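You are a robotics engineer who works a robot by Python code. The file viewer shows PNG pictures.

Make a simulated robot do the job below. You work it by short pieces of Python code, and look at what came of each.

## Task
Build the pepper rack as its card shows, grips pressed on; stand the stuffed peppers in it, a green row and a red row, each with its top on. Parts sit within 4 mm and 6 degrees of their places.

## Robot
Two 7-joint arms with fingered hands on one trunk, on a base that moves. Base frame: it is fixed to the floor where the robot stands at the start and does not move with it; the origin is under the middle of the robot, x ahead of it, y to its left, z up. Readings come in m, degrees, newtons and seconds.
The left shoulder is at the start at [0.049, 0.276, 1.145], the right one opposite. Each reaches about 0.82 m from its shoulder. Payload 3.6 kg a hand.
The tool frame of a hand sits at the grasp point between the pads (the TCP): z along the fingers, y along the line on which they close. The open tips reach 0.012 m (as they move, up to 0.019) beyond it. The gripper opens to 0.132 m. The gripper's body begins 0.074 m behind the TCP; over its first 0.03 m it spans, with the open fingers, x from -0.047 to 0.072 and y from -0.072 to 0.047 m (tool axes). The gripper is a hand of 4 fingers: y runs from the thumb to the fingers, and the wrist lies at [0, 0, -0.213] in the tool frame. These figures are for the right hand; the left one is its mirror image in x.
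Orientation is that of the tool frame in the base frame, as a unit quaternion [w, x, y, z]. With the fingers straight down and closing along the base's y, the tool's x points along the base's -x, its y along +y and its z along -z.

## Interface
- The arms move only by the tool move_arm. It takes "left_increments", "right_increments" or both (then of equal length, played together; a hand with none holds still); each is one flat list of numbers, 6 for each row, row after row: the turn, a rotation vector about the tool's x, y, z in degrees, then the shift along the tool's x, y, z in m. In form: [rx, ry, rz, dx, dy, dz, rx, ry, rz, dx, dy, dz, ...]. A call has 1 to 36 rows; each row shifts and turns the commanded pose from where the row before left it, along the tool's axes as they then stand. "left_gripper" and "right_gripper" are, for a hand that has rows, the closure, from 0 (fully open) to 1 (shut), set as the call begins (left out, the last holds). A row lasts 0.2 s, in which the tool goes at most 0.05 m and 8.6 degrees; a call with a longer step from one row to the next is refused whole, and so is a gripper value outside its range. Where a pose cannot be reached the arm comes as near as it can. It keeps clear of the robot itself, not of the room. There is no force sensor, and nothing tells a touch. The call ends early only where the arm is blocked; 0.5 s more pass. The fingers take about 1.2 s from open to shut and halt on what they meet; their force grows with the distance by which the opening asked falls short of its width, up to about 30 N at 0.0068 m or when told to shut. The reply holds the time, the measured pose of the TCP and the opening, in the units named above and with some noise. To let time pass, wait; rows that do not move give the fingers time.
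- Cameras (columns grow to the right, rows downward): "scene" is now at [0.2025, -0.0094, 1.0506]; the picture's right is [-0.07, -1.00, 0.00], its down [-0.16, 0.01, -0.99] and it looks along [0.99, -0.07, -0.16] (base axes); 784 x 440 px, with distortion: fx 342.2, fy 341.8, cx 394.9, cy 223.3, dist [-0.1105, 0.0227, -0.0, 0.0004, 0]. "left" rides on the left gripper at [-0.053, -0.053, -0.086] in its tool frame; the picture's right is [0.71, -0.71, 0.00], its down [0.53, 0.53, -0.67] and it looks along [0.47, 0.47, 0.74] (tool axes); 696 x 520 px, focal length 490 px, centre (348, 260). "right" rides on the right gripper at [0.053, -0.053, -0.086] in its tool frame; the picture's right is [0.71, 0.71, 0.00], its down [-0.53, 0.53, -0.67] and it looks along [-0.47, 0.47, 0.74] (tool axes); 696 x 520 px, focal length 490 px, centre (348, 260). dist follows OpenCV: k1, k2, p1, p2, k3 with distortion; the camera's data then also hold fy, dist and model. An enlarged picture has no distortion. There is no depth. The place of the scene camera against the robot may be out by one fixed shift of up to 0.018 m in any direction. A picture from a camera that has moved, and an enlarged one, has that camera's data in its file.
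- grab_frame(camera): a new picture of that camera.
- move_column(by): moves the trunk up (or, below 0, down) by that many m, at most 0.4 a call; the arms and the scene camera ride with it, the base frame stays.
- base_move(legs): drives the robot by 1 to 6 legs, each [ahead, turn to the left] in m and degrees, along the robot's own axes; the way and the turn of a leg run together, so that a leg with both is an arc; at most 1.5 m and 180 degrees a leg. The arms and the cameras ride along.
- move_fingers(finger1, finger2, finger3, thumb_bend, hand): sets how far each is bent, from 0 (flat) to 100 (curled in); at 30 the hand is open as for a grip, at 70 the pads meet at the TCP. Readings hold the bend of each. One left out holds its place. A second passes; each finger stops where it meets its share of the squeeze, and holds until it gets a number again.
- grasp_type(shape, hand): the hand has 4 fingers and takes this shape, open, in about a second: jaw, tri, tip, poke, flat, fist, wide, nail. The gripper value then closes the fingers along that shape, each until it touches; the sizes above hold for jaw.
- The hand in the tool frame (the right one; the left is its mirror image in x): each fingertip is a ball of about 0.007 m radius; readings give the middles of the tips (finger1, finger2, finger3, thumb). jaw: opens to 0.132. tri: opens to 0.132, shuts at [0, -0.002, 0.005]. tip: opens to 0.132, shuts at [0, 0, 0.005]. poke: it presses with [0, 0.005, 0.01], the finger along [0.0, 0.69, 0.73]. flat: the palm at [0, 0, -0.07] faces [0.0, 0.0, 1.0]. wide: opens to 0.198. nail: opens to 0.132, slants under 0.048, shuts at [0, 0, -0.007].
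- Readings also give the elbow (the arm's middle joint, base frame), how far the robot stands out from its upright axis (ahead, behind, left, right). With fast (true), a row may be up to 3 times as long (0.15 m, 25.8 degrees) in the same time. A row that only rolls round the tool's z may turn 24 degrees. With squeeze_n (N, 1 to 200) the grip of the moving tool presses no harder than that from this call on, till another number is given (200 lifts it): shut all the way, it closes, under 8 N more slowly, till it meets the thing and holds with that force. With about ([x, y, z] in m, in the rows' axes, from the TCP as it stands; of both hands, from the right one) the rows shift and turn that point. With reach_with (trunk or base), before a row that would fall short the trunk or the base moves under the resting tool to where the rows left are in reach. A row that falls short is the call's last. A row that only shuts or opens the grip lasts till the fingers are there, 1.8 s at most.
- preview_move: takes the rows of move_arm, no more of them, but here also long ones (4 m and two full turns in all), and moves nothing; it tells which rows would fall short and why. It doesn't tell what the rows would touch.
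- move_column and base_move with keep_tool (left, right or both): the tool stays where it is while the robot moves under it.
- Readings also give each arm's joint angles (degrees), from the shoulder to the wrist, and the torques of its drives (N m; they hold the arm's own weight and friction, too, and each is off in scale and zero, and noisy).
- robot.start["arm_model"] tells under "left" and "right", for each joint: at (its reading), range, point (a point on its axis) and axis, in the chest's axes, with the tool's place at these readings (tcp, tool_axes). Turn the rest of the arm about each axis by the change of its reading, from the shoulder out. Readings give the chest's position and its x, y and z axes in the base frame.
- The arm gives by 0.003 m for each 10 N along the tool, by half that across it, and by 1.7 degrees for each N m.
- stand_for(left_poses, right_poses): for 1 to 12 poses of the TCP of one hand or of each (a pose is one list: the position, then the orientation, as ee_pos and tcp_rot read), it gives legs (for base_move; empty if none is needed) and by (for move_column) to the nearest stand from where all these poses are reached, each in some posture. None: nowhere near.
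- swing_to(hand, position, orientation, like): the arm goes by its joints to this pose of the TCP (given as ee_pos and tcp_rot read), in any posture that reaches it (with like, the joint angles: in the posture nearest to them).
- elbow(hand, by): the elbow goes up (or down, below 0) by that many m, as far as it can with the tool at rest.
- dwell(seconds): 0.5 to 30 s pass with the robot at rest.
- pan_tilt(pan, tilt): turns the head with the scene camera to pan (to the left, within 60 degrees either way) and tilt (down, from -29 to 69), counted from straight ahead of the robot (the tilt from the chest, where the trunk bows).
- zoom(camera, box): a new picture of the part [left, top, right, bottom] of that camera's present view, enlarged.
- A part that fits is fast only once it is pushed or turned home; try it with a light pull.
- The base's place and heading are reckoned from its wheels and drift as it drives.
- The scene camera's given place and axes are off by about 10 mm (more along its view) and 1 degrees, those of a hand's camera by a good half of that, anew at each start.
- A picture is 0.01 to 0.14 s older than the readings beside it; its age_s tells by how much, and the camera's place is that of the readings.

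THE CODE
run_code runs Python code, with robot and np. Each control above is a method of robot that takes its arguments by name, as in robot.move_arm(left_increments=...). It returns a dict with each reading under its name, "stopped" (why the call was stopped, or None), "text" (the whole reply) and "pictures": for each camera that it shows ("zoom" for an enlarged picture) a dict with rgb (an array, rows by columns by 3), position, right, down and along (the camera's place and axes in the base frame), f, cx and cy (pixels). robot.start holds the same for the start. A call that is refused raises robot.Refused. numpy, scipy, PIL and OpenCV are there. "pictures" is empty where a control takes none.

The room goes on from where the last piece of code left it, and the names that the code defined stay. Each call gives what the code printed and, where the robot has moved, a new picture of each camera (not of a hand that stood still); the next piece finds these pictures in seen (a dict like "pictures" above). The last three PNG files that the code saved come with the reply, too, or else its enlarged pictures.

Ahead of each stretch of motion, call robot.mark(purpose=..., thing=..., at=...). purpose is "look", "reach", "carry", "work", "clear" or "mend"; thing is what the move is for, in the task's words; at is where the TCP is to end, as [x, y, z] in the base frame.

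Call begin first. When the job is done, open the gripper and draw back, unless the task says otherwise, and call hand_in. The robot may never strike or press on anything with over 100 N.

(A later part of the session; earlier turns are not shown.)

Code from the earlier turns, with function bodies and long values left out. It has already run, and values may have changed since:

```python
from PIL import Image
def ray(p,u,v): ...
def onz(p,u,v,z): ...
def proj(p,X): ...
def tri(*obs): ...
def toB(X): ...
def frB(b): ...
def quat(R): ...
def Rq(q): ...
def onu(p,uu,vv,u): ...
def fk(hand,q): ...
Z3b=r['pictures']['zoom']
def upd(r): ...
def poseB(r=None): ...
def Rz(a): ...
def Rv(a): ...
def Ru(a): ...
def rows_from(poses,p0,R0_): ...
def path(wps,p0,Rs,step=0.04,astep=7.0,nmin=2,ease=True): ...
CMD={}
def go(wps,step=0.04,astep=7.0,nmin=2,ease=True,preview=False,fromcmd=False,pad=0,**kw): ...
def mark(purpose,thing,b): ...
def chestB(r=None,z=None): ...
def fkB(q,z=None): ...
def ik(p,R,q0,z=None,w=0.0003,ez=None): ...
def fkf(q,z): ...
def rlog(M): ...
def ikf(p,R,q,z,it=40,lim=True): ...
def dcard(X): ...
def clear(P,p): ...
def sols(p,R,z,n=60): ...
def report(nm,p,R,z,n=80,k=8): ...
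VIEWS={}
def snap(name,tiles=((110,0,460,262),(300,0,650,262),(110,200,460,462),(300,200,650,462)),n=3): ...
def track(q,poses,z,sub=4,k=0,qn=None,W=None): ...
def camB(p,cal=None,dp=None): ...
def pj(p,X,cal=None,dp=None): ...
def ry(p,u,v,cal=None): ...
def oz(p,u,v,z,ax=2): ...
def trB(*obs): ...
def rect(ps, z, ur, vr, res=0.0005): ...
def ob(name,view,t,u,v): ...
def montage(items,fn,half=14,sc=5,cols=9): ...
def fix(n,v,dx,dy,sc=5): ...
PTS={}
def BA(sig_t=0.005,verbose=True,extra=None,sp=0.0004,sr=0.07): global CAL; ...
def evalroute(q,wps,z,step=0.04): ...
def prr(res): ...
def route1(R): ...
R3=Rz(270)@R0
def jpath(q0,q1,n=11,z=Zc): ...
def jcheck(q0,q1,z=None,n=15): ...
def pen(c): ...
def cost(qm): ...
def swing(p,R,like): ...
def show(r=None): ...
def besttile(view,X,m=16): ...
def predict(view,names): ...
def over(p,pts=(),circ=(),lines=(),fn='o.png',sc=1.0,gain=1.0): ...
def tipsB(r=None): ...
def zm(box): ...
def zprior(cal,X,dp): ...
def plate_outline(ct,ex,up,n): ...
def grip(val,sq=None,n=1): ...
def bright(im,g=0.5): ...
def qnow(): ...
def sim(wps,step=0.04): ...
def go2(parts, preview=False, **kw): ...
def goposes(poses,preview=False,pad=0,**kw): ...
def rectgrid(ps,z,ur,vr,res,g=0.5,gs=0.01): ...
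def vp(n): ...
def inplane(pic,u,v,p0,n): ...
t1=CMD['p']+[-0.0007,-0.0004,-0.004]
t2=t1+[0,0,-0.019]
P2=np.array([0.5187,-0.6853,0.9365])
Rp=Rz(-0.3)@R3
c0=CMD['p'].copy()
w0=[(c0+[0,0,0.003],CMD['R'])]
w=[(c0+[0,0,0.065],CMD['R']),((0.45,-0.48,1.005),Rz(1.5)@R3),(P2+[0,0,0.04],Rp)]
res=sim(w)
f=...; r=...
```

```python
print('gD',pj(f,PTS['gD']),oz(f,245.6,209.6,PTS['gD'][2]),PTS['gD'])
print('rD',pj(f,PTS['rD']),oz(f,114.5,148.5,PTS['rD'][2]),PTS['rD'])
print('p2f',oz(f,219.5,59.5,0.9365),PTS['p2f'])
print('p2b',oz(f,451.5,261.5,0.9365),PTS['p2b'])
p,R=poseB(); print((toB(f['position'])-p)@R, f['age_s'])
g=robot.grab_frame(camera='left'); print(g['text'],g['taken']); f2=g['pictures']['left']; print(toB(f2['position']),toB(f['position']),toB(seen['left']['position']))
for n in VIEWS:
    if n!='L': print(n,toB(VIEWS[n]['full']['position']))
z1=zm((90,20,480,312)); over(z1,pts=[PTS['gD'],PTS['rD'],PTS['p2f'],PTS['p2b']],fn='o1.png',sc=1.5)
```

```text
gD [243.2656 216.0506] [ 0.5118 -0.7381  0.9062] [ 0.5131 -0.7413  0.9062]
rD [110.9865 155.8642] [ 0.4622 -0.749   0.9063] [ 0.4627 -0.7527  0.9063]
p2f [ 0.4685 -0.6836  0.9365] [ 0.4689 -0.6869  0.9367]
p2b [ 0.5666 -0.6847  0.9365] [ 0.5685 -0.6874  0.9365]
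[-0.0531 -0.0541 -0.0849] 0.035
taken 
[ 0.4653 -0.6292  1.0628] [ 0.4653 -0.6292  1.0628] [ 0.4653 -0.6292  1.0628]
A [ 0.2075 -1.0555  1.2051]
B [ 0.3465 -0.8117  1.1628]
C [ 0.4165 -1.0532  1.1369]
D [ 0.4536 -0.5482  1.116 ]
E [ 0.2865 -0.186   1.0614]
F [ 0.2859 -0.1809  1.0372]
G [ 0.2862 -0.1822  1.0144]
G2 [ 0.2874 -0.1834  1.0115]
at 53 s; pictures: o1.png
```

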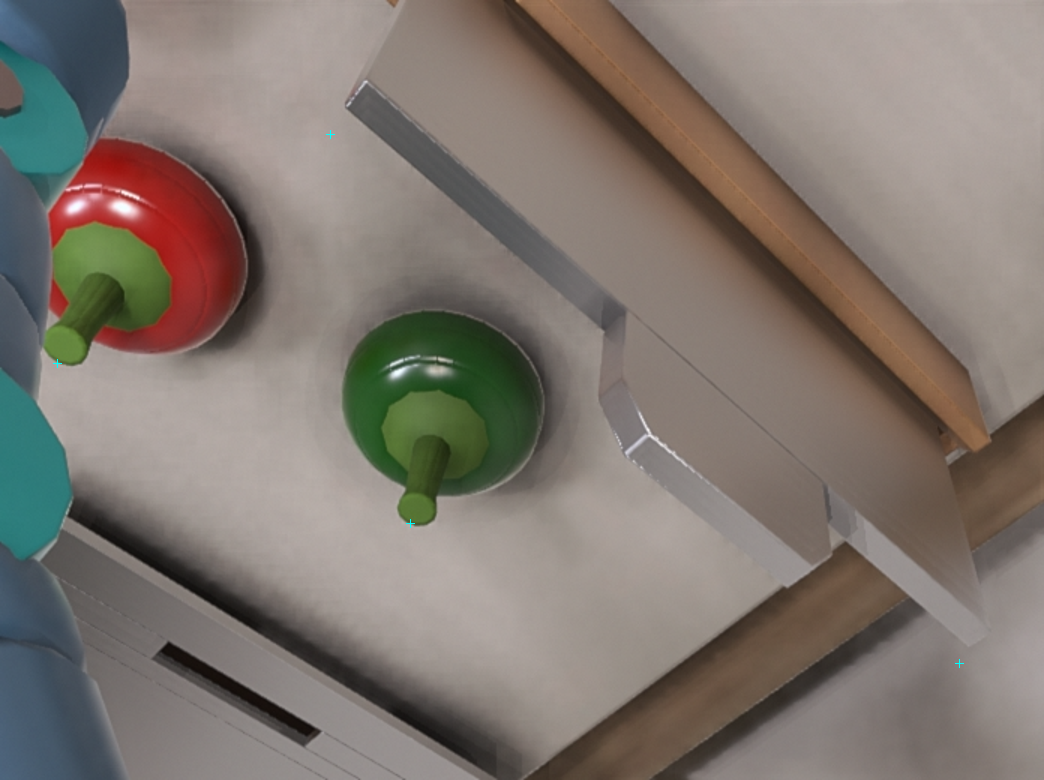

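```python
OFF=np.array([-0.053,-0.053,-0.086])
def fixcam(p):
    p=dict(p); R=poseB()[1]; p['position']=frB(CMD['p']+R@OFF); return p
def zm(box): return fixcam(robot.zoom(camera='left',box=list(box))['pictures']['zoom'])
def fr(): return fixcam(robot.grab_frame(camera='left')['pictures']['left'])
def snap(name,tiles=((110,0,460,262),(300,0,650,262),(110,200,460,462),(300,200,650,462)),n=1):
    VIEWS[name]={'full':fr(),'tiles':[zm(b) for b in tiles],'cmd':(CMD['p'].copy(),CMD['R'].copy()),'pose':poseB()}; return VIEWS[name]
f=fr(); a=oz(f,219.5,59.5,0.9365); b=oz(f,451.5,261.5,0.9365); print(a,b)
P2=(a+b)/2+[0,0.002,0]; print(P2)
r=go2([([(P2+[0,0,-0.006],Rp)],0.009,3)])
if abs(poseB()[0][2]-CMD['p'][2])<0.003 and min(abs(np.array(r['left_bend'])-32))<=1: r=grip(1.0,15)
```

```text
[ 0.4696 -0.6861  0.9365] [ 0.5675 -0.6872  0.9365]
[ 0.5186 -0.6847  0.9365]
t 54.5 stopped None | tcp [ 0.5188 -0.6859  0.9311] rot vs R3 [-0.09  0.13 -0.61] open 0.1248 jaw
  q [-40.3, 118.6, -56.2, 89.5, 19.3, 28.1, 75.0] elbow [ 0.3611 -0.7147  1.3863] chest [-0.2125 -0.6831  1.2715] bend [32.0, 32.0, 32.0, 32.0]
  tips [[-0.0713, 0.0005, 0.0052], [-0.0009, 0.0691, 0.0052], [0.0703, 0.0002, 0.0047], [-0.0001, -0.0704, 0.0051]] tau [1.24, 10.61, -1.23, -2.9, 0.17, -0.14, 0.04]
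  err [ 0.0002 -0.0013  0.0006] [-0.09  0.13 -0.31]
t 60.0 stopped None | tcp [ 0.5181 -0.6903  0.9314] rot vs R3 [-0.31  0.18 -0.61] open 0.0389 jaw
  q [-40.2, 118.7, -56.0, 89.6, 19.3, 28.0, 75.1] elbow [ 0.3612 -0.7157  1.3883] chest [-0.2118 -0.6863  1.2715] bend [64.0, 76.0, 63.0, 55.0]
  tips [[-0.02, 0.0001, -0.0001], [-0.0001, -0.0108, 0.0021], [0.0209, 0.0008, 0.0005], [-0.0005, -0.0244, 0.001]] tau [-2.29, 9.16, -4.25, -3.08, -0.57, -0.59, 0.03]
at 60 s; pictures: scene, left
```

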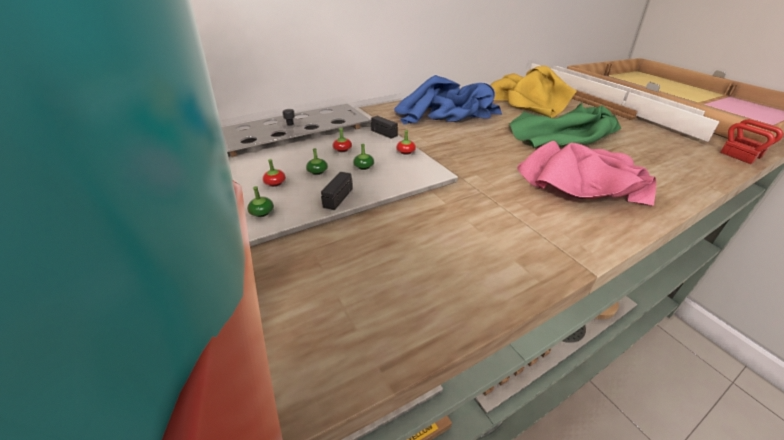

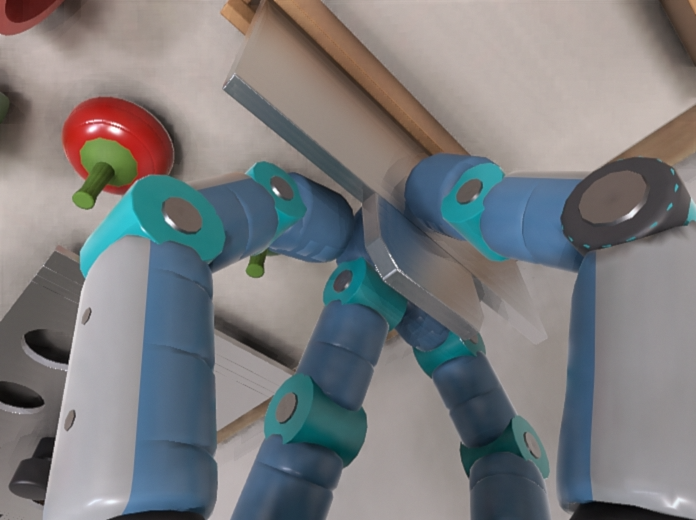

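```python
mark('mend','second end plate of the rack',CMD['p'])
r=grip(0.05,n=1)
v=snap('H',tiles=((110,0,460,262),(300,100,650,362)))
```

```text
t 62.2 stopped None | tcp [ 0.5173 -0.6857  0.931 ] rot vs R3 [-0.07  0.25 -0.5 ] open 0.1261 jaw
  q [-40.3, 118.6, -56.3, 89.5, 19.5, 28.0, 74.8] elbow [ 0.3619 -0.7153  1.3867] chest [-0.2117 -0.6832  1.2724] bend [32.0, 32.0, 32.0, 32.0]
  tips [[-0.0688, 0.0001, 0.0057], [-0.0002, 0.0701, 0.006], [0.0689, 0.0, 0.0067], [-0.0002, -0.0699, 0.0054]] tau [1.09, 10.4, -0.8, -2.76, 0.09, -0.11, 0.08]
at 62 s; pictures: scene, left, 132_zoom.png, 133_zoom.png
```

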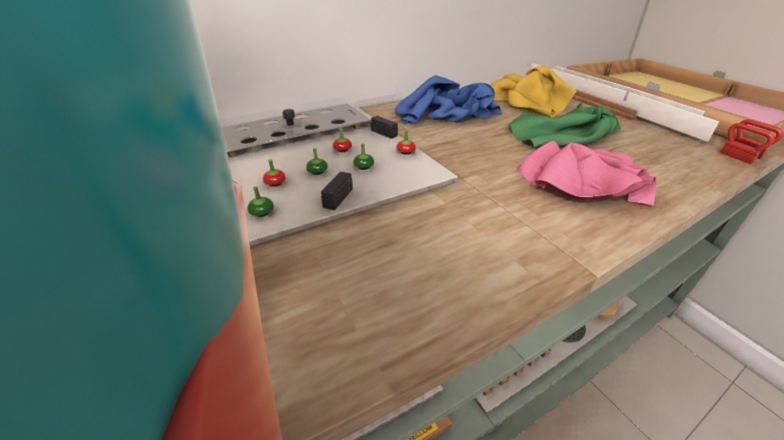

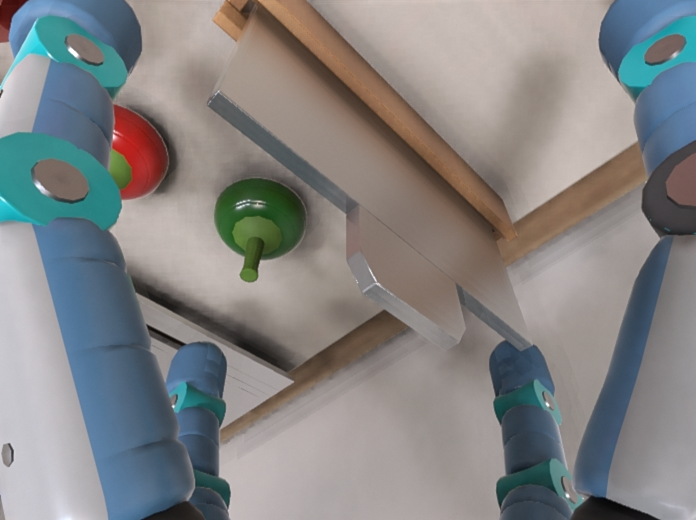

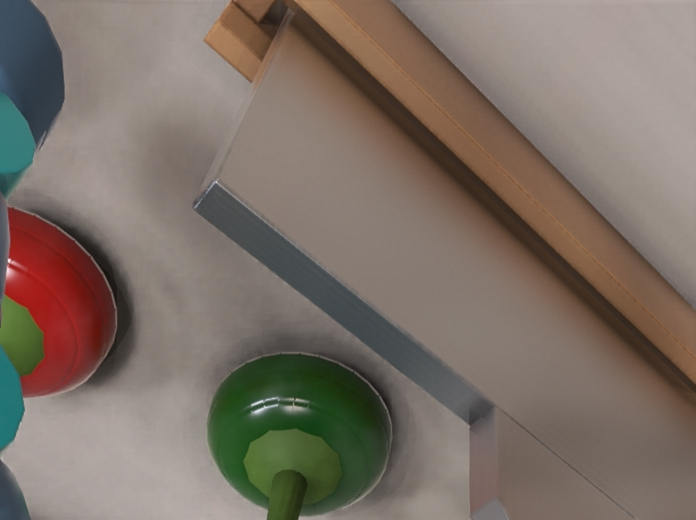

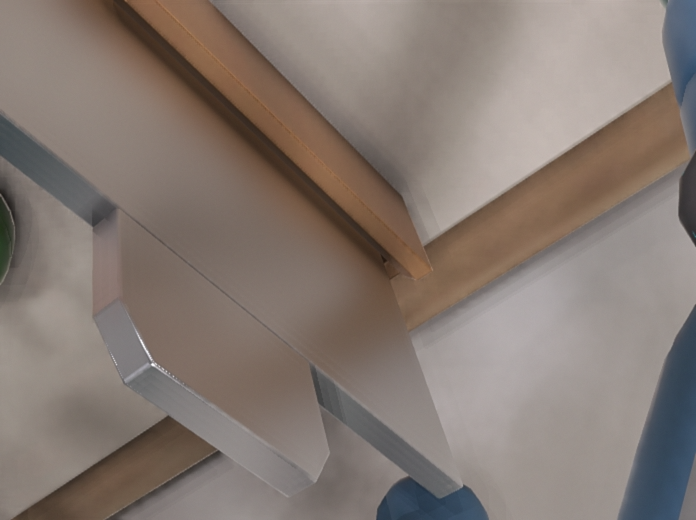

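```python
H_=VIEWS['H']['tiles']
pts=[oz(H_[0],194,207,0.9365),oz(H_[0],218,180,0.9365),oz(H_[1],440,498,0.9365),oz(H_[1],463,487,0.9365)]
print(np.array(pts)); P2=np.mean(pts,0); d_=(pts[2]+pts[3]-pts[0]-pts[1])/2; yw=np.degrees(np.arctan2(d_[1],d_[0])); print(P2,yw,np.linalg.norm(d_))
print('gD',oz(VIEWS['H']['full'],249,275,PTS['gD'][2]),PTS['gD'])
Rp=Rz(yw+0.2)@R3
r=go2([([(P2+[0,0,-0.006],Rp)],0.006,3)])
r=upd(robot.move_fingers(finger2=62,thumb_bend=62,hand='left')); show()
f=fr(); over(f,lines=plate_outline(P2,Rp[:,0],-Rp[:,2],Rp[:,1]),fn='o1.png',sc=1.5)
```

```text
[[ 0.4688 -0.6737  0.9365]
 [ 0.4689 -0.6702  0.9365]
 [ 0.5677 -0.6733  0.9365]
 [ 0.5678 -0.6699  0.9365]]
[ 0.5183 -0.6718  0.9365] 0.1949024327442205 0.09891055231924883
gD [ 0.5131 -0.7281  0.9062] [ 0.5131 -0.7413  0.9062]
t 63.1 stopped None | tcp [ 0.5171 -0.6711  0.9304] rot vs R3 [0.02 0.11 0.56] open 0.1267 jaw
  q [-39.6, 118.1, -58.9, 89.4, 22.6, 28.5, 71.9] elbow [ 0.3636 -0.714   1.384 ] chest [-0.2117 -0.6832  1.2724] bend [32.0, 32.0, 32.0, 32.0]
  tips [[-0.0688, 0.0001, 0.0057], [-0.0002, 0.0701, 0.006], [0.0689, 0.0, 0.0067], [-0.0003, -0.0691, 0.0048]] tau [1.02, 10.09, -1.2, -2.99, 0.09, -0.06, 0.03]
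  err [-0.0012  0.0007 -0.0001] [0.02 0.11 0.16]
t 64.4 stopped None | tcp [ 0.5171 -0.6712  0.9305] rot vs R3 [0.02 0.11 0.56] open 0.0589 fingers
  q [-39.7, 118.1, -58.9, 89.4, 22.5, 28.5, 71.9] elbow [ 0.3636 -0.714   1.384 ] chest [-0.2117 -0.6832  1.2724] bend [32.0, 50.0, 32.0, 62.0]
  tips [[-0.0688, 0.0001, 0.0057], [-0.0003, 0.0383, 0.0096], [0.0689, 0.0, 0.0067], [0.0005, -0.0259, 0.0095]] tau [0.9, 10.44, -1.11, -2.96, 0.06, -0.11, 0.06]
at 64 s; pictures: scene, left, o1.png
```

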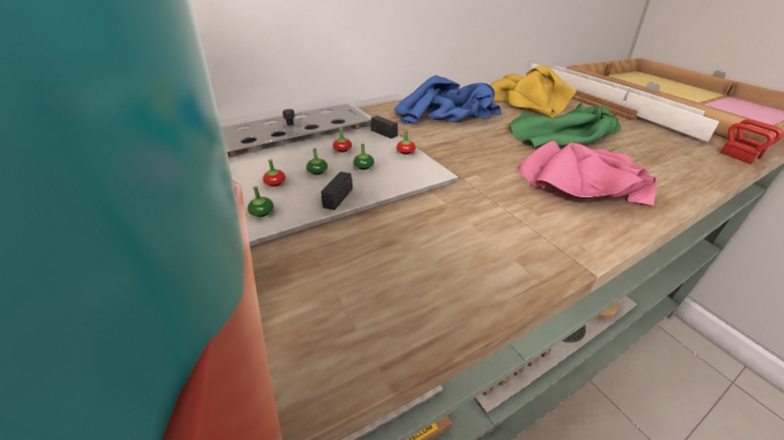

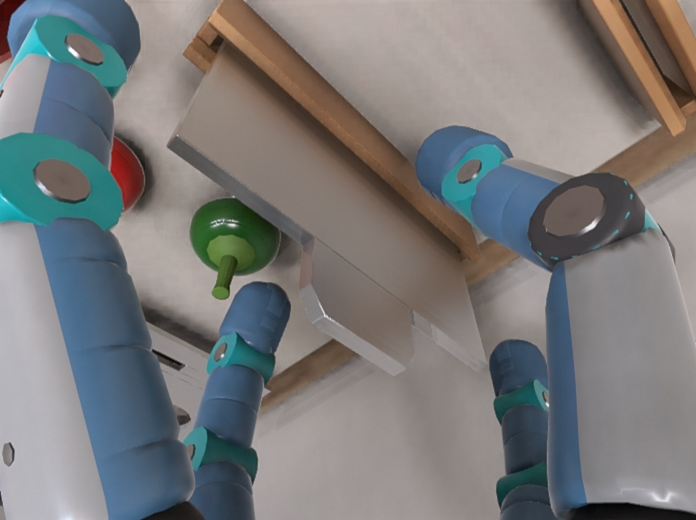

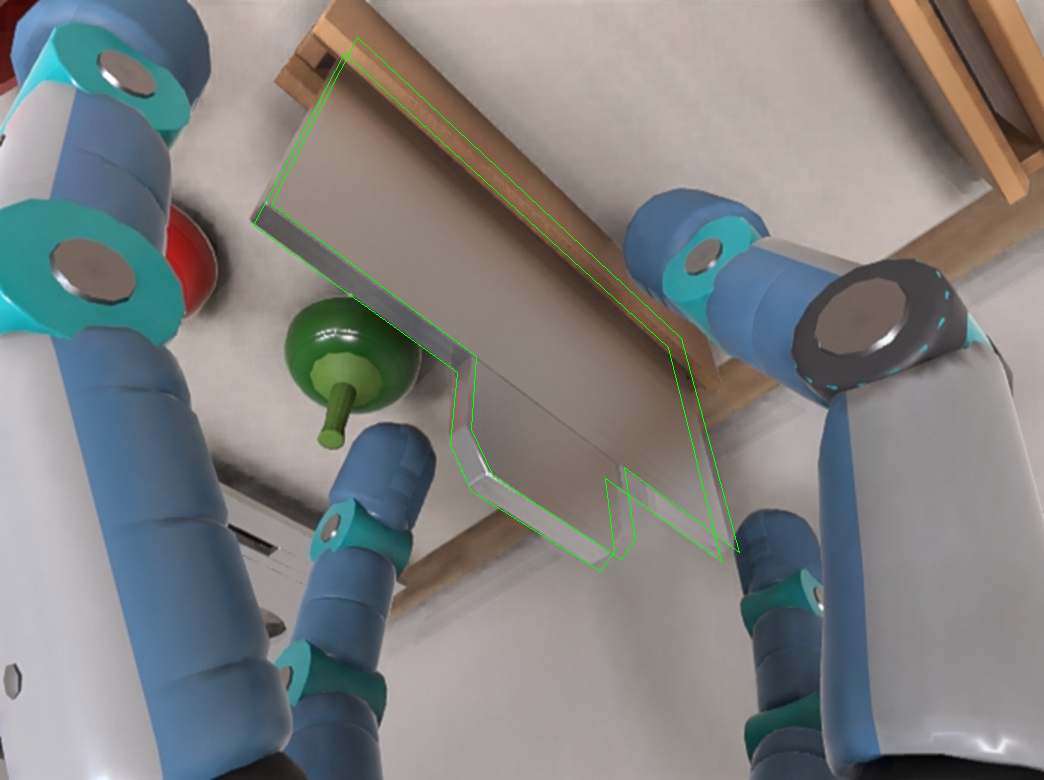

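```python
print(r['text'])
r=upd(robot.dwell(seconds=0.5)); show()
z1=zm((170,190,330,400))
```

```text
clock: 64.4
left_ee_pos: [1.2139, -0.2155, 0.9305]
left_tcp_rot: [0.0, 0.98, 0.199, -0.001]
left_opening: 0.0589
left_shape: fingers
left_bend: [32.0, 50.0, 32.0, 62.0]
left_fingertips: [[-0.0688, 0.0001, 0.0057], [-0.0003, 0.0383, 0.0096], [0.0689, 0.0, 0.0067], [0.0005, -0.0259, 0.0095]]
left_joint angles: [-39.7, 118.1, -58.9, 89.4, 22.5, 28.5, 71.9]
left_joint torques: [0.9, 10.44, -1.11, -2.96, 0.06, -0.11, 0.06]
left_elbow: [1.0883, -0.3136, 1.384]
right_ee_pos: [0.5323, -1.0864, 1.2498]
right_tcp_rot: [-0.001, 0.547, 0.837, 0.001]
right_opening: 0.1319
right_shape: jaw
right_bend: [30.0, 30.0, 30.0, 30.0]
right_fingertips: [[0.0721, 0.0001, 0.0049], [0.0003, 0.0719, 0.0047], [-0.0718, 0.0005, 0.0049], [0.0, -0.073, 0.0051]]
right_joint angles: [88.3, 47.6, -50.0, 72.4, 89.6, -115.1, -45.9]
right_joint torques: [14.27, 4.05, 4.98, 0.15, 0.0, 0.12, -0.15]
right_elbow: [0.3, -0.9617, 1.3402]
trunk travel left (down, up): [-0.548, 0.128]
robot x, y, heading: [0.5446, -0.5015, -66.3]
stands out: [0.61, 0.261, 0.807, 0.482]
chest position: [0.5446, -0.5043, 1.2724]
chest axes: [[0.4021, -0.9156, -0.0048], [0.9156, 0.4021, 0.0], [0.002, -0.0044, 1.0]]
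head pan, tilt: [60.1, 37.9]
t 64.9 stopped None | tcp [ 0.5171 -0.6712  0.9305] rot vs R3 [0.02 0.11 0.56] open 0.0574 fingers
  q [-39.7, 118.1, -58.9, 89.4, 22.5, 28.5, 71.9] elbow [ 0.3636 -0.714   1.384 ] chest [-0.2117 -0.6832  1.2724] bend [32.0, 59.0, 32.0, 62.0]
  tips [[-0.0688, 0.0001, 0.0057], [0.0003, 0.0238, 0.0077], [0.0689, 0.0, 0.0067], [-0.0001, -0.0214, 0.0059]] tau [0.87, 10.08, -0.97, -2.76, 0.09, -0.09, 0.03]
at 65 s; pictures: scene, 140_zoom.png
```

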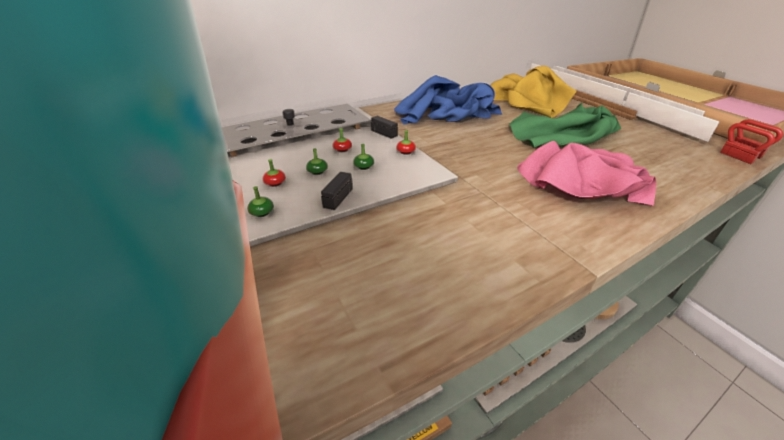

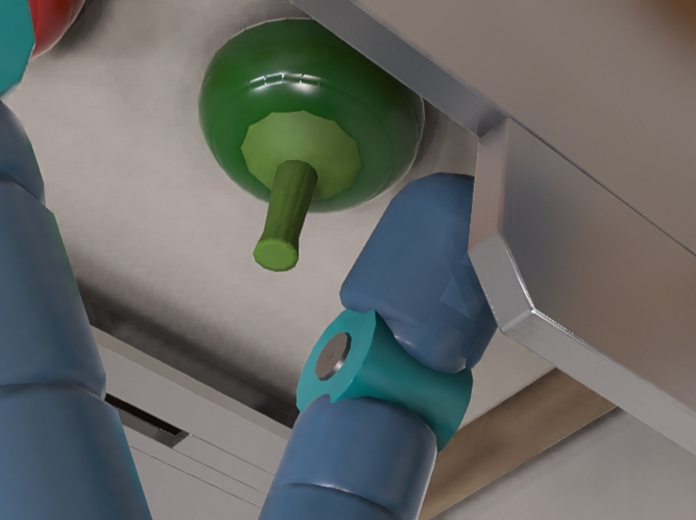

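```python
r=upd(robot.move_fingers(finger2=73,thumb_bend=73,hand='left')); show()
T=np.array(r['left_fingertips'])
if T[1,1]-T[3,1]>0.0165:
    r=upd(robot.dwell(seconds=0.5)); show(); T=np.array(r['left_fingertips'])
if abs(T[1,1]+T[3,1])<0.003 and T[1,1]-T[3,1]<0.018:
    r=upd(robot.move_fingers(finger1=44,finger3=44,hand='left')); show()
```

```text
t 66.2 stopped None | tcp [ 0.5172 -0.6706  0.9302] rot vs R3 [0.02 0.11 0.56] open 0.0544 fingers
  q [-39.7, 118.1, -58.9, 89.3, 22.5, 28.5, 71.9] elbow [ 0.3636 -0.714   1.384 ] chest [-0.2116 -0.6829  1.2724] bend [32.0, 68.0, 32.0, 71.0]
  tips [[-0.0688, 0.0001, 0.0057], [0.0003, 0.0099, 0.0041], [0.0689, 0.0, 0.0067], [0.0003, -0.0038, 0.0045]] tau [1.68, 10.07, -0.28, -3.02, 0.21, -0.05, 0.06]
at 66 s; pictures: scene
```

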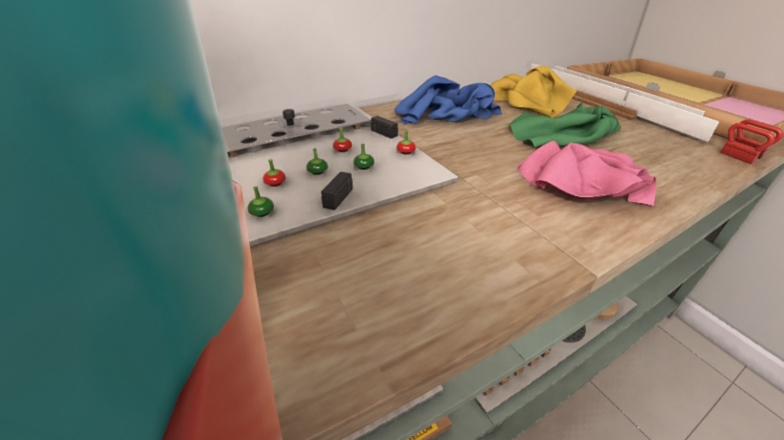

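```python
r=upd(robot.move_fingers(finger2=73,thumb_bend=71,finger1=37,finger3=37,hand='left')); show()
T=np.array(r['left_fingertips'])
if abs(T[1,1]+T[3,1])<0.0028 and T[1,1]-T[3,1]<0.0165:
    r=upd(robot.move_fingers(finger1=43,finger3=43,hand='left')); show()
f=fr(); over(f,lines=plate_outline(P2,Rp[:,0],-Rp[:,2],Rp[:,1]),fn='o1.png',sc=1.5)
```

```text
t 67.2 stopped None | tcp [ 0.5171 -0.6715  0.9305] rot vs R3 [0.02 0.11 0.56] open 0.0471 fingers
  q [-39.7, 118.2, -58.9, 89.4, 22.5, 28.5, 72.0] elbow [ 0.3636 -0.714   1.384 ] chest [-0.2117 -0.6833  1.2724] bend [37.0, 71.0, 36.0, 70.0]
  tips [[-0.0615, 0.0, 0.0053], [-0.0002, 0.007, 0.0041], [0.0633, -0.0002, 0.0053], [-0.0008, -0.0066, 0.0059]] tau [0.58, 10.48, -1.31, -2.8, 0.09, -0.09, 0.02]
t 68.2 stopped None | tcp [ 0.517  -0.671   0.9303] rot vs R3 [0.02 0.11 0.56] open 0.0402 fingers
  q [-39.7, 118.1, -58.9, 89.3, 22.5, 28.5, 71.9] elbow [ 0.3635 -0.7129  1.3865] chest [-0.2117 -0.6832  1.2724] bend [41.0, 70.0, 41.0, 70.0]
  tips [[-0.055, -0.0002, 0.0046], [-0.0002, 0.007, 0.0041], [0.0544, -0.0005, 0.0048], [0.0004, -0.0062, 0.005]] tau [0.92, 11.05, -1.23, -2.78, 0.11, -0.19, 0.07]
at 68 s; pictures: scene, left, o1.png
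```

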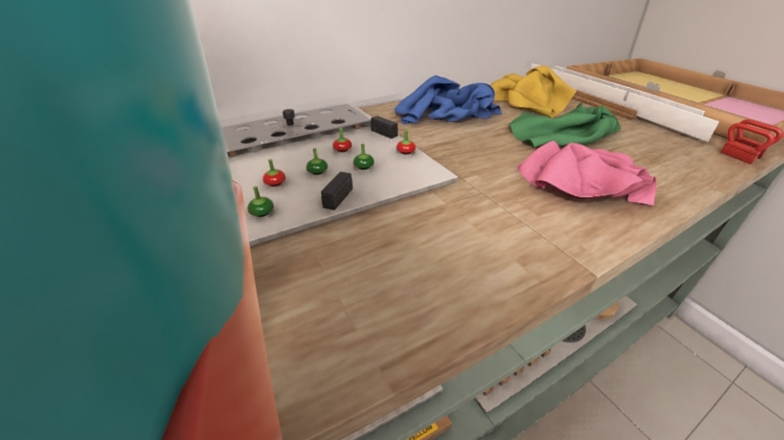

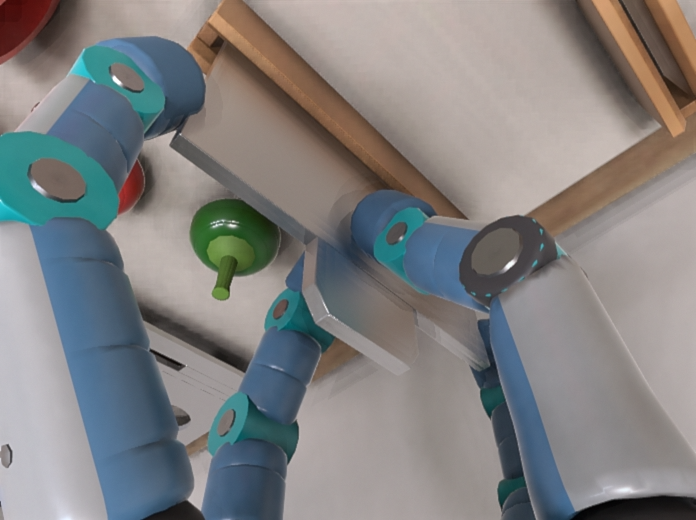

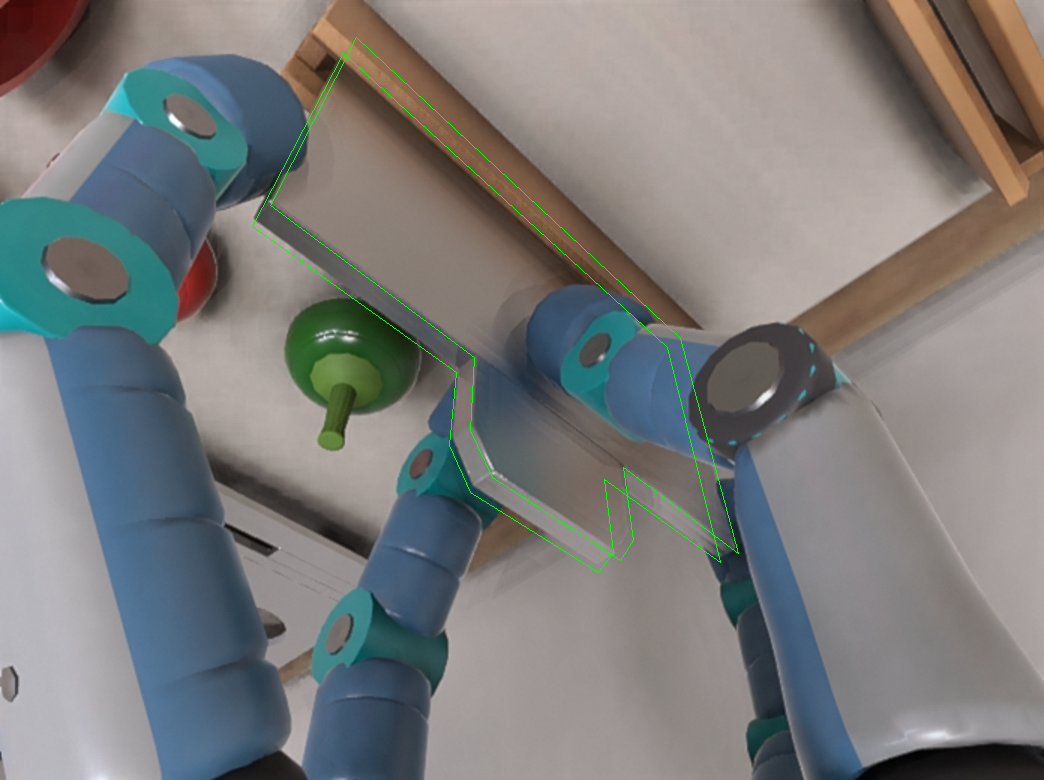

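```python
RT=Rz(3.4)@R3
SN=np.array([0.3578,-0.4868,0.957])
w1=[(CMD['p']+[0,0,0.03],CMD['R'])]
w2=[((0.505,-0.655,0.99),Rz(1)@R3),((0.40,-0.53,0.99),Rz(3)@R3),(SN+[0,0,0.008],RT)]
w3=[(SN,RT)]
res=sim(w1+w2+w3)
parts=[(w1,0.01,4),(w2,0.035,6),(w3,0.008,4)]
r=go2(parts,preview=True)
if 'every row' in r['text'] and res[0][1]>2:
    mark('carry','second end plate of the rack',SN-[0,0,0.031])
    r=go2(parts)
    v=snap('I',tiles=((200,0,520,240),))
    Image.fromarray(rectgrid(vp('I'),0.8856,(0.29,0.43),(-0.525,-0.455),0.00015,0.45)).save('o1.png')
```

```text
[ -20.  115. -114.  117.   82.   40.   -7.] mar 19 dq 12 err 0.0 clr [0.102 0.037 0.043] elb [ 0.36 -0.68  1.39]
15 every row is in reach
t 71.5 stopped None | tcp [ 0.3591 -0.4862  0.9563] rot vs R3 [-0.09  0.13  3.48] open 0.0402 fingers
  q [-19.9, 115.4, -114.0, 116.1, 81.5, 40.8, -6.5] elbow [ 0.3623 -0.6819  1.3877] chest [-0.2115 -0.6829  1.2724] bend [41.0, 71.0, 41.0, 70.0]
  tips [[-0.055, -0.0002, 0.0046], [-0.0002, 0.007, 0.0041], [0.0542, 0.0, 0.0046], [0.0004, -0.0062, 0.005]] tau [-3.36, 11.7, -3.7, -1.42, -0.02, -0.21, 0.09]
  err [ 0.0013  0.0006 -0.0007] [-0.09  0.13  0.08]
at 72 s; pictures: scene, left, o1.png
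```

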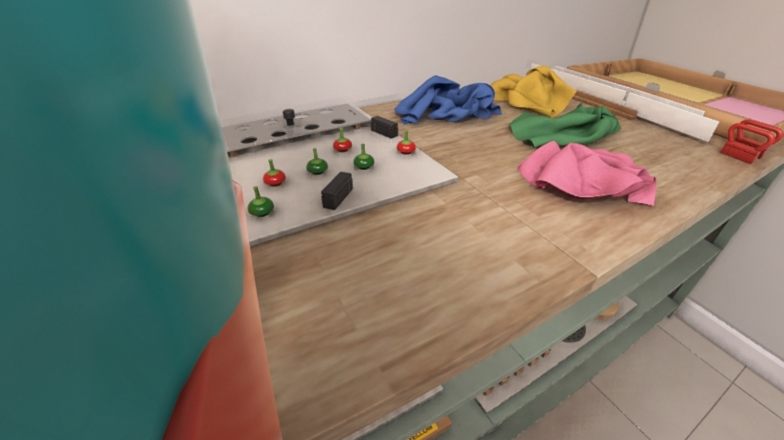

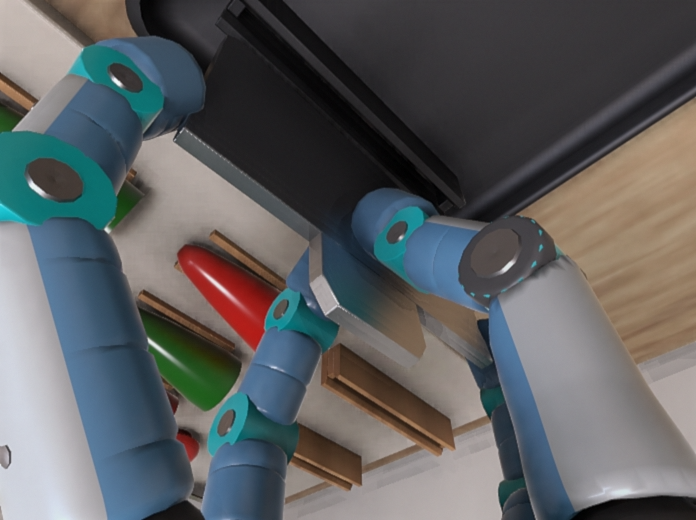

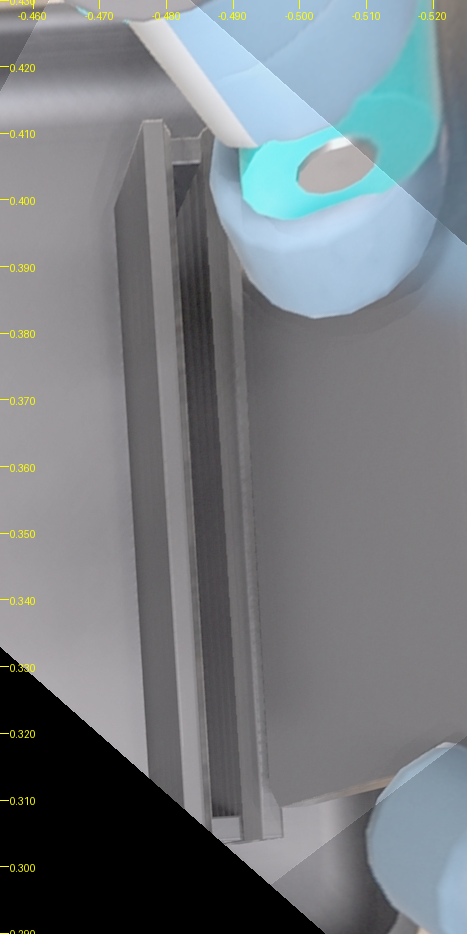

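```python
Rn=Rz(3.4)@Ru(4.5)@R3
pin=SN+[-0.0006,0,-0.005-0.005]
tg=pin-0.005*Rn[:,2]
r=go2([([(tg,Rn)],0.004,2)])
v=snap('J',tiles=((200,0,520,240),))
Image.fromarray(rectgrid(vp('J'),0.8856,(0.29,0.43),(-0.525,-0.455),0.00015,0.45)).save('o1.png')
print(camB(v['full'])[0])
```

```text
t 72.8 stopped None | tcp [ 0.358  -0.4875  0.9532] rot vs R3 [ 4.54 -0.08  3.39] open 0.0402 fingers
  q [-18.5, 116.9, -111.7, 118.0, 83.5, 32.6, -7.5] elbow [ 0.361  -0.6837  1.3949] chest [-0.2116 -0.683   1.2724] bend [41.0, 71.0, 41.0, 70.0]
  tips [[-0.055, -0.0002, 0.0046], [-0.0002, 0.007, 0.0041], [0.0542, 0.0, 0.0046], [0.0004, -0.0062, 0.005]] tau [-2.94, 10.94, -3.58, -1.43, 0.03, -0.2, 0.09]
  err [ 0.0008 -0.0003  0.0012] [ 0.05 -0.21 -0.02]
[ 0.2949 -0.4445  1.0424]
at 73 s; pictures: scene, left, o1.png
```

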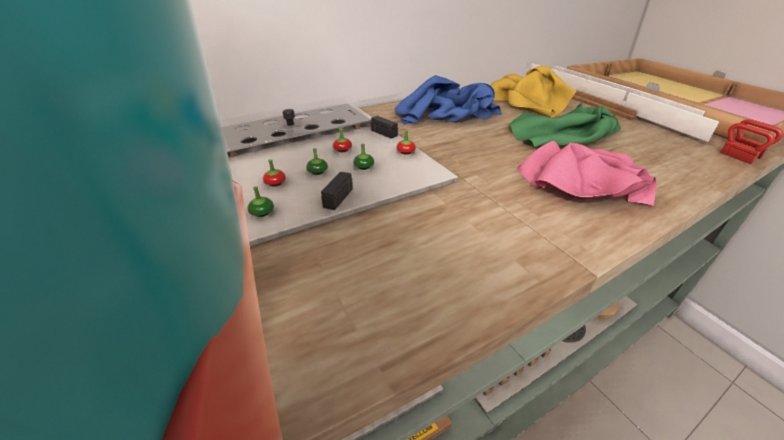

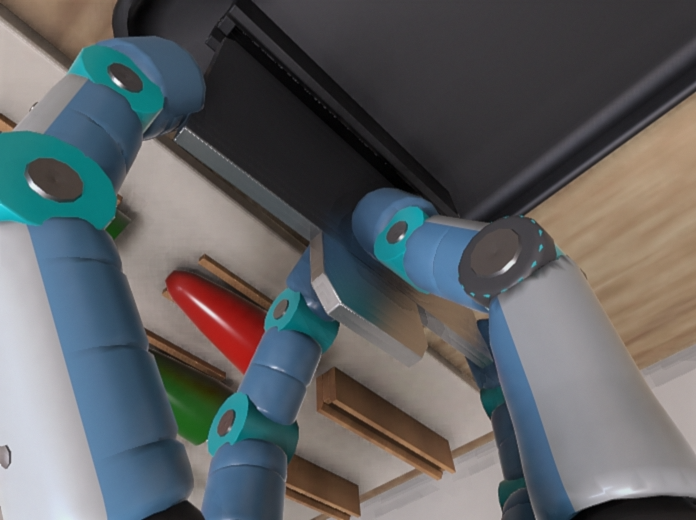

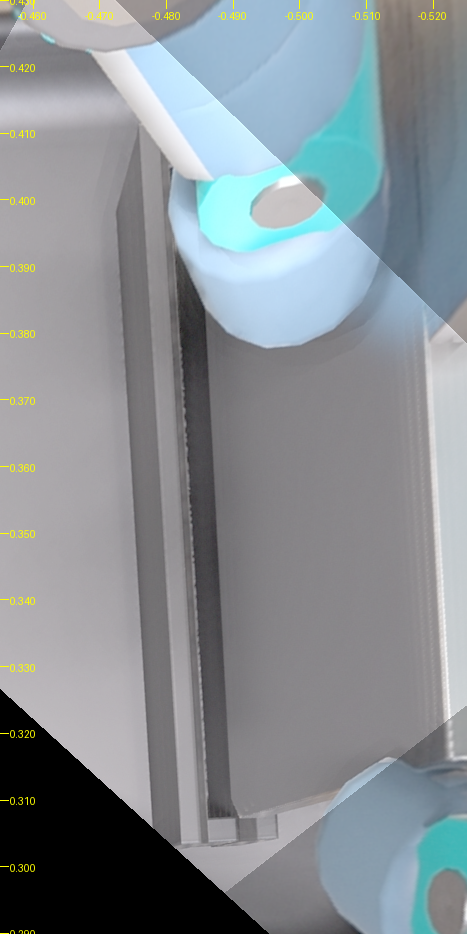

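```python
t1=CMD['p']+[0.0011,0.0013,-0.003]; t2=t1.copy(); t2[2]=0.9235
mark('work','second end plate of the rack',t2)
r=go2([([(t1,CMD['R'])],0.004,3),([(t2,CMD['R'])],0.004,3)])
v=snap('K',tiles=((200,0,520,240),))
```

```text
t 74.8 stopped None | tcp [ 0.3582 -0.484   0.9285] rot vs R3 [ 4.54 -0.08  3.39] open 0.0395 fingers
  q [-17.6, 112.8, -111.2, 115.8, 88.5, 31.9, -10.9] elbow [ 0.3711 -0.6766  1.3749] chest [-0.2119 -0.6834  1.2724] bend [41.0, 71.0, 40.0, 69.0]
  tips [[-0.0538, -0.0002, 0.0048], [0.0, 0.0063, 0.0031], [0.0547, -0.0006, 0.0046], [-0.0003, -0.0069, 0.0054]] tau [-1.66, 8.18, -2.61, -0.67, 0.07, -0.43, 0.0]
  err [-0.0001  0.0019  0.005 ] [ 0.05 -0.21 -0.02]
at 75 s; pictures: scene, left, 159_zoom.png
```

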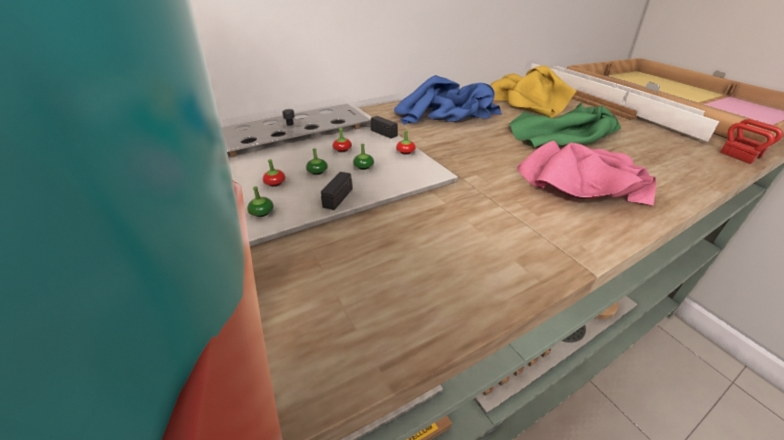

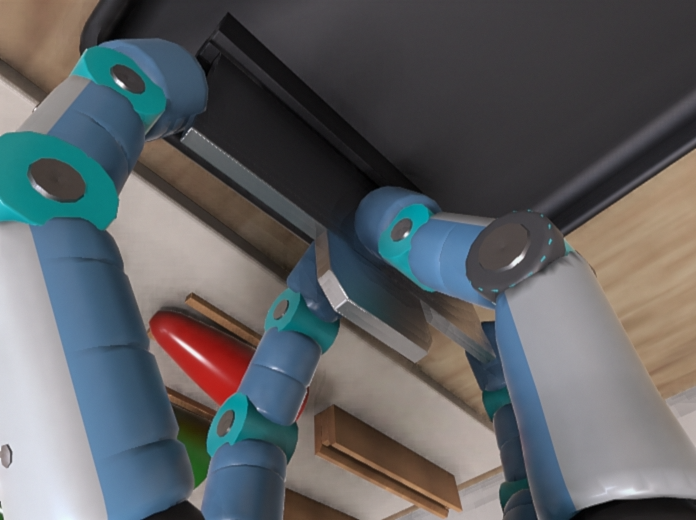

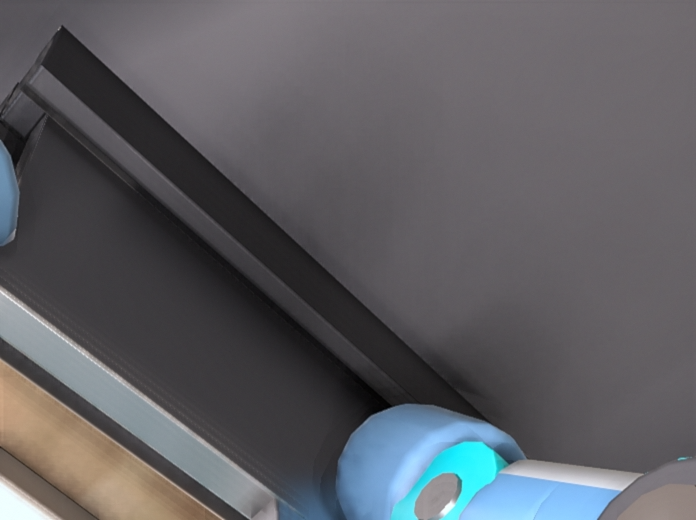

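```python
c0=CMD['p'].copy()
mark('clear','second end plate of the rack',c0+[0,0,0.06])
w0=(c0+[0,0,0.004],CMD['R'])
r=goposes([w0,w0],left_gripper=0.05)
r=go2([([(c0+[0,0,0.035],CMD['R'])],0.015,4),([((0.365,-0.495,0.99),RT)],0.015,4)],left_gripper=0.3) if False else go2([([(c0+[0,0,0.035],CMD['R'])],0.015,4),([((0.36,-0.49,0.99),RT)],0.016,4)])
v=snap('M',tiles=((190,0,510,240),(270,90,430,210)))
```

```text
t 75.7 stopped None | tcp [ 0.3581 -0.4848  0.9285] rot vs R3 [ 4.54 -0.08  3.39] open 0.0582 jaw
  q [-17.7, 112.9, -111.1, 115.8, 88.0, 31.8, -10.5] elbow [ 0.3711 -0.6766  1.3749] chest [-0.2117 -0.6831  1.2723] bend [35.0, 62.0, 34.0, 61.0]
  tips [[-0.0646, 0.0001, 0.0063], [0.0005, 0.0195, 0.0034], [0.0659, -0.001, 0.0049], [-0.0002, -0.022, 0.0058]] tau [-2.79, 10.65, -3.38, -1.07, 0.06, -0.17, 0.1]
  err [-0.0003  0.0011  0.001 ] [ 0.05 -0.21 -0.02]
t 77.5 stopped None | tcp [ 0.3613 -0.4908  0.9909] rot vs R3 [0.13 0.09 3.62] open 0.1254 jaw
  q [-21.9, 121.2, -113.9, 118.3, 75.4, 42.0, -1.9] elbow [ 0.3519 -0.6901  1.411 ] chest [-0.2115 -0.683   1.2724] bend [32.0, 32.0, 32.0, 32.0]
  tips [[-0.0694, 0.0003, 0.0051], [-0.0002, 0.0692, 0.0048], [0.0705, 0.0, 0.0054], [-0.0004, -0.0692, 0.0046]] tau [-2.15, 10.02, -3.54, -1.77, 0.11, -0.22, 0.03]
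  err [ 0.0013 -0.0008  0.0009] [0.13 0.09 0.22]
at 78 s; pictures: scene, left, 164_zoom.png, 165_zoom.png
```

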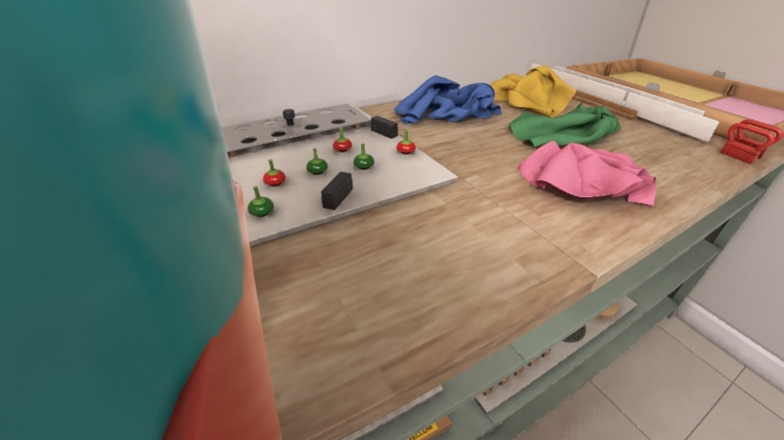

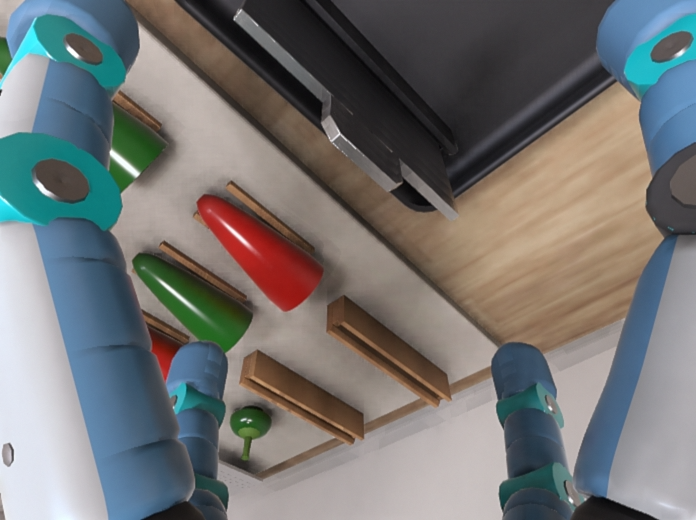

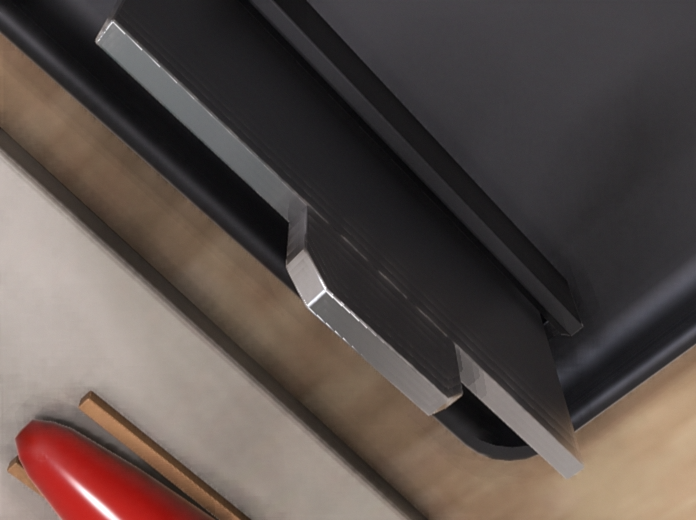

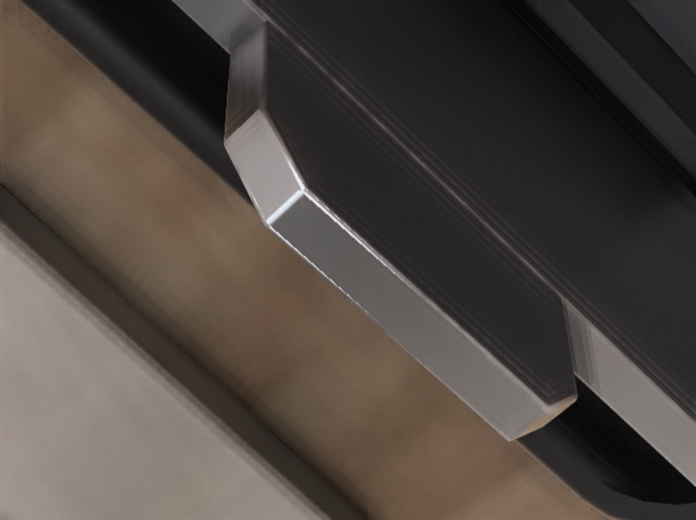

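```python
M_=VIEWS['M']['tiles']
for z in (0.9295,0.9314,0.9335):
    P=np.array([oz(M_[0],*uv,z) for uv in [(96,41),(113,21),(566,478),(583,468)]]); d=(P[2]+P[3]-P[0]-P[1])/2
    print(z,P.mean(0),np.linalg.norm(d),np.degrees(np.arctan2(d[1],d[0])),np.linalg.norm(P[0]-P[1]))
for z in (0.9514,0.953):
    P=np.array([oz(M_[1],*uv,z) for uv in [(268,224),(303,190),(510,440),(543,420)]]); print(P,P.mean(0))
print('wall top',oz(M_[0],583,327,0.8856),oz(M_[0],573,333,0.8856))
print('gD',oz(VIEWS['M']['full'],246,458,0.9062))
# top plate in the old map
for n,z in (('L',0.8835),('A',0.8835)):
    Image.fromarray(rectgrid(vp(n),z,(0.44,0.60),(-1.11,-0.78),0.0003,0.8,gs=0.02)).save(f'o{n}.png')
print('knob',trB((Z3b,238,406),(VIEWS['A']['tiles'][2],149,181)))
```

```text
0.9295 [ 0.3589 -0.4867  0.9295] 0.10071873279899338 3.403149122783995 0.003478173303941498
0.9314 [ 0.3582 -0.4861  0.9314] 0.09942030712132889 3.4031491227839874 0.0034333340828383773
0.9335 [ 0.3573 -0.4855  0.9335] 0.09798520505654174 3.4031491227839905 0.003383774943724331
[[ 0.3464 -0.4884  0.9514]
 [ 0.3461 -0.4851  0.9514]
 [ 0.3702 -0.4871  0.9514]
 [ 0.3704 -0.4843  0.9514]] [ 0.3583 -0.4862  0.9514]
[[ 0.3457 -0.4878  0.953 ]
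 [ 0.3455 -0.4845  0.953 ]
 [ 0.3692 -0.4865  0.953 ]
 [ 0.3695 -0.4837  0.953 ]] [ 0.3575 -0.4856  0.953 ]
wall top [ 0.4123 -0.4749  0.8856] [ 0.4121 -0.4771  0.8856]
gD [ 0.5116 -0.727   0.9062]
knob (array([ 0.5146, -0.9486,  0.915 ]), array([0.001, 0.001]))
at 78 s; pictures: oL.png, oA.png
```

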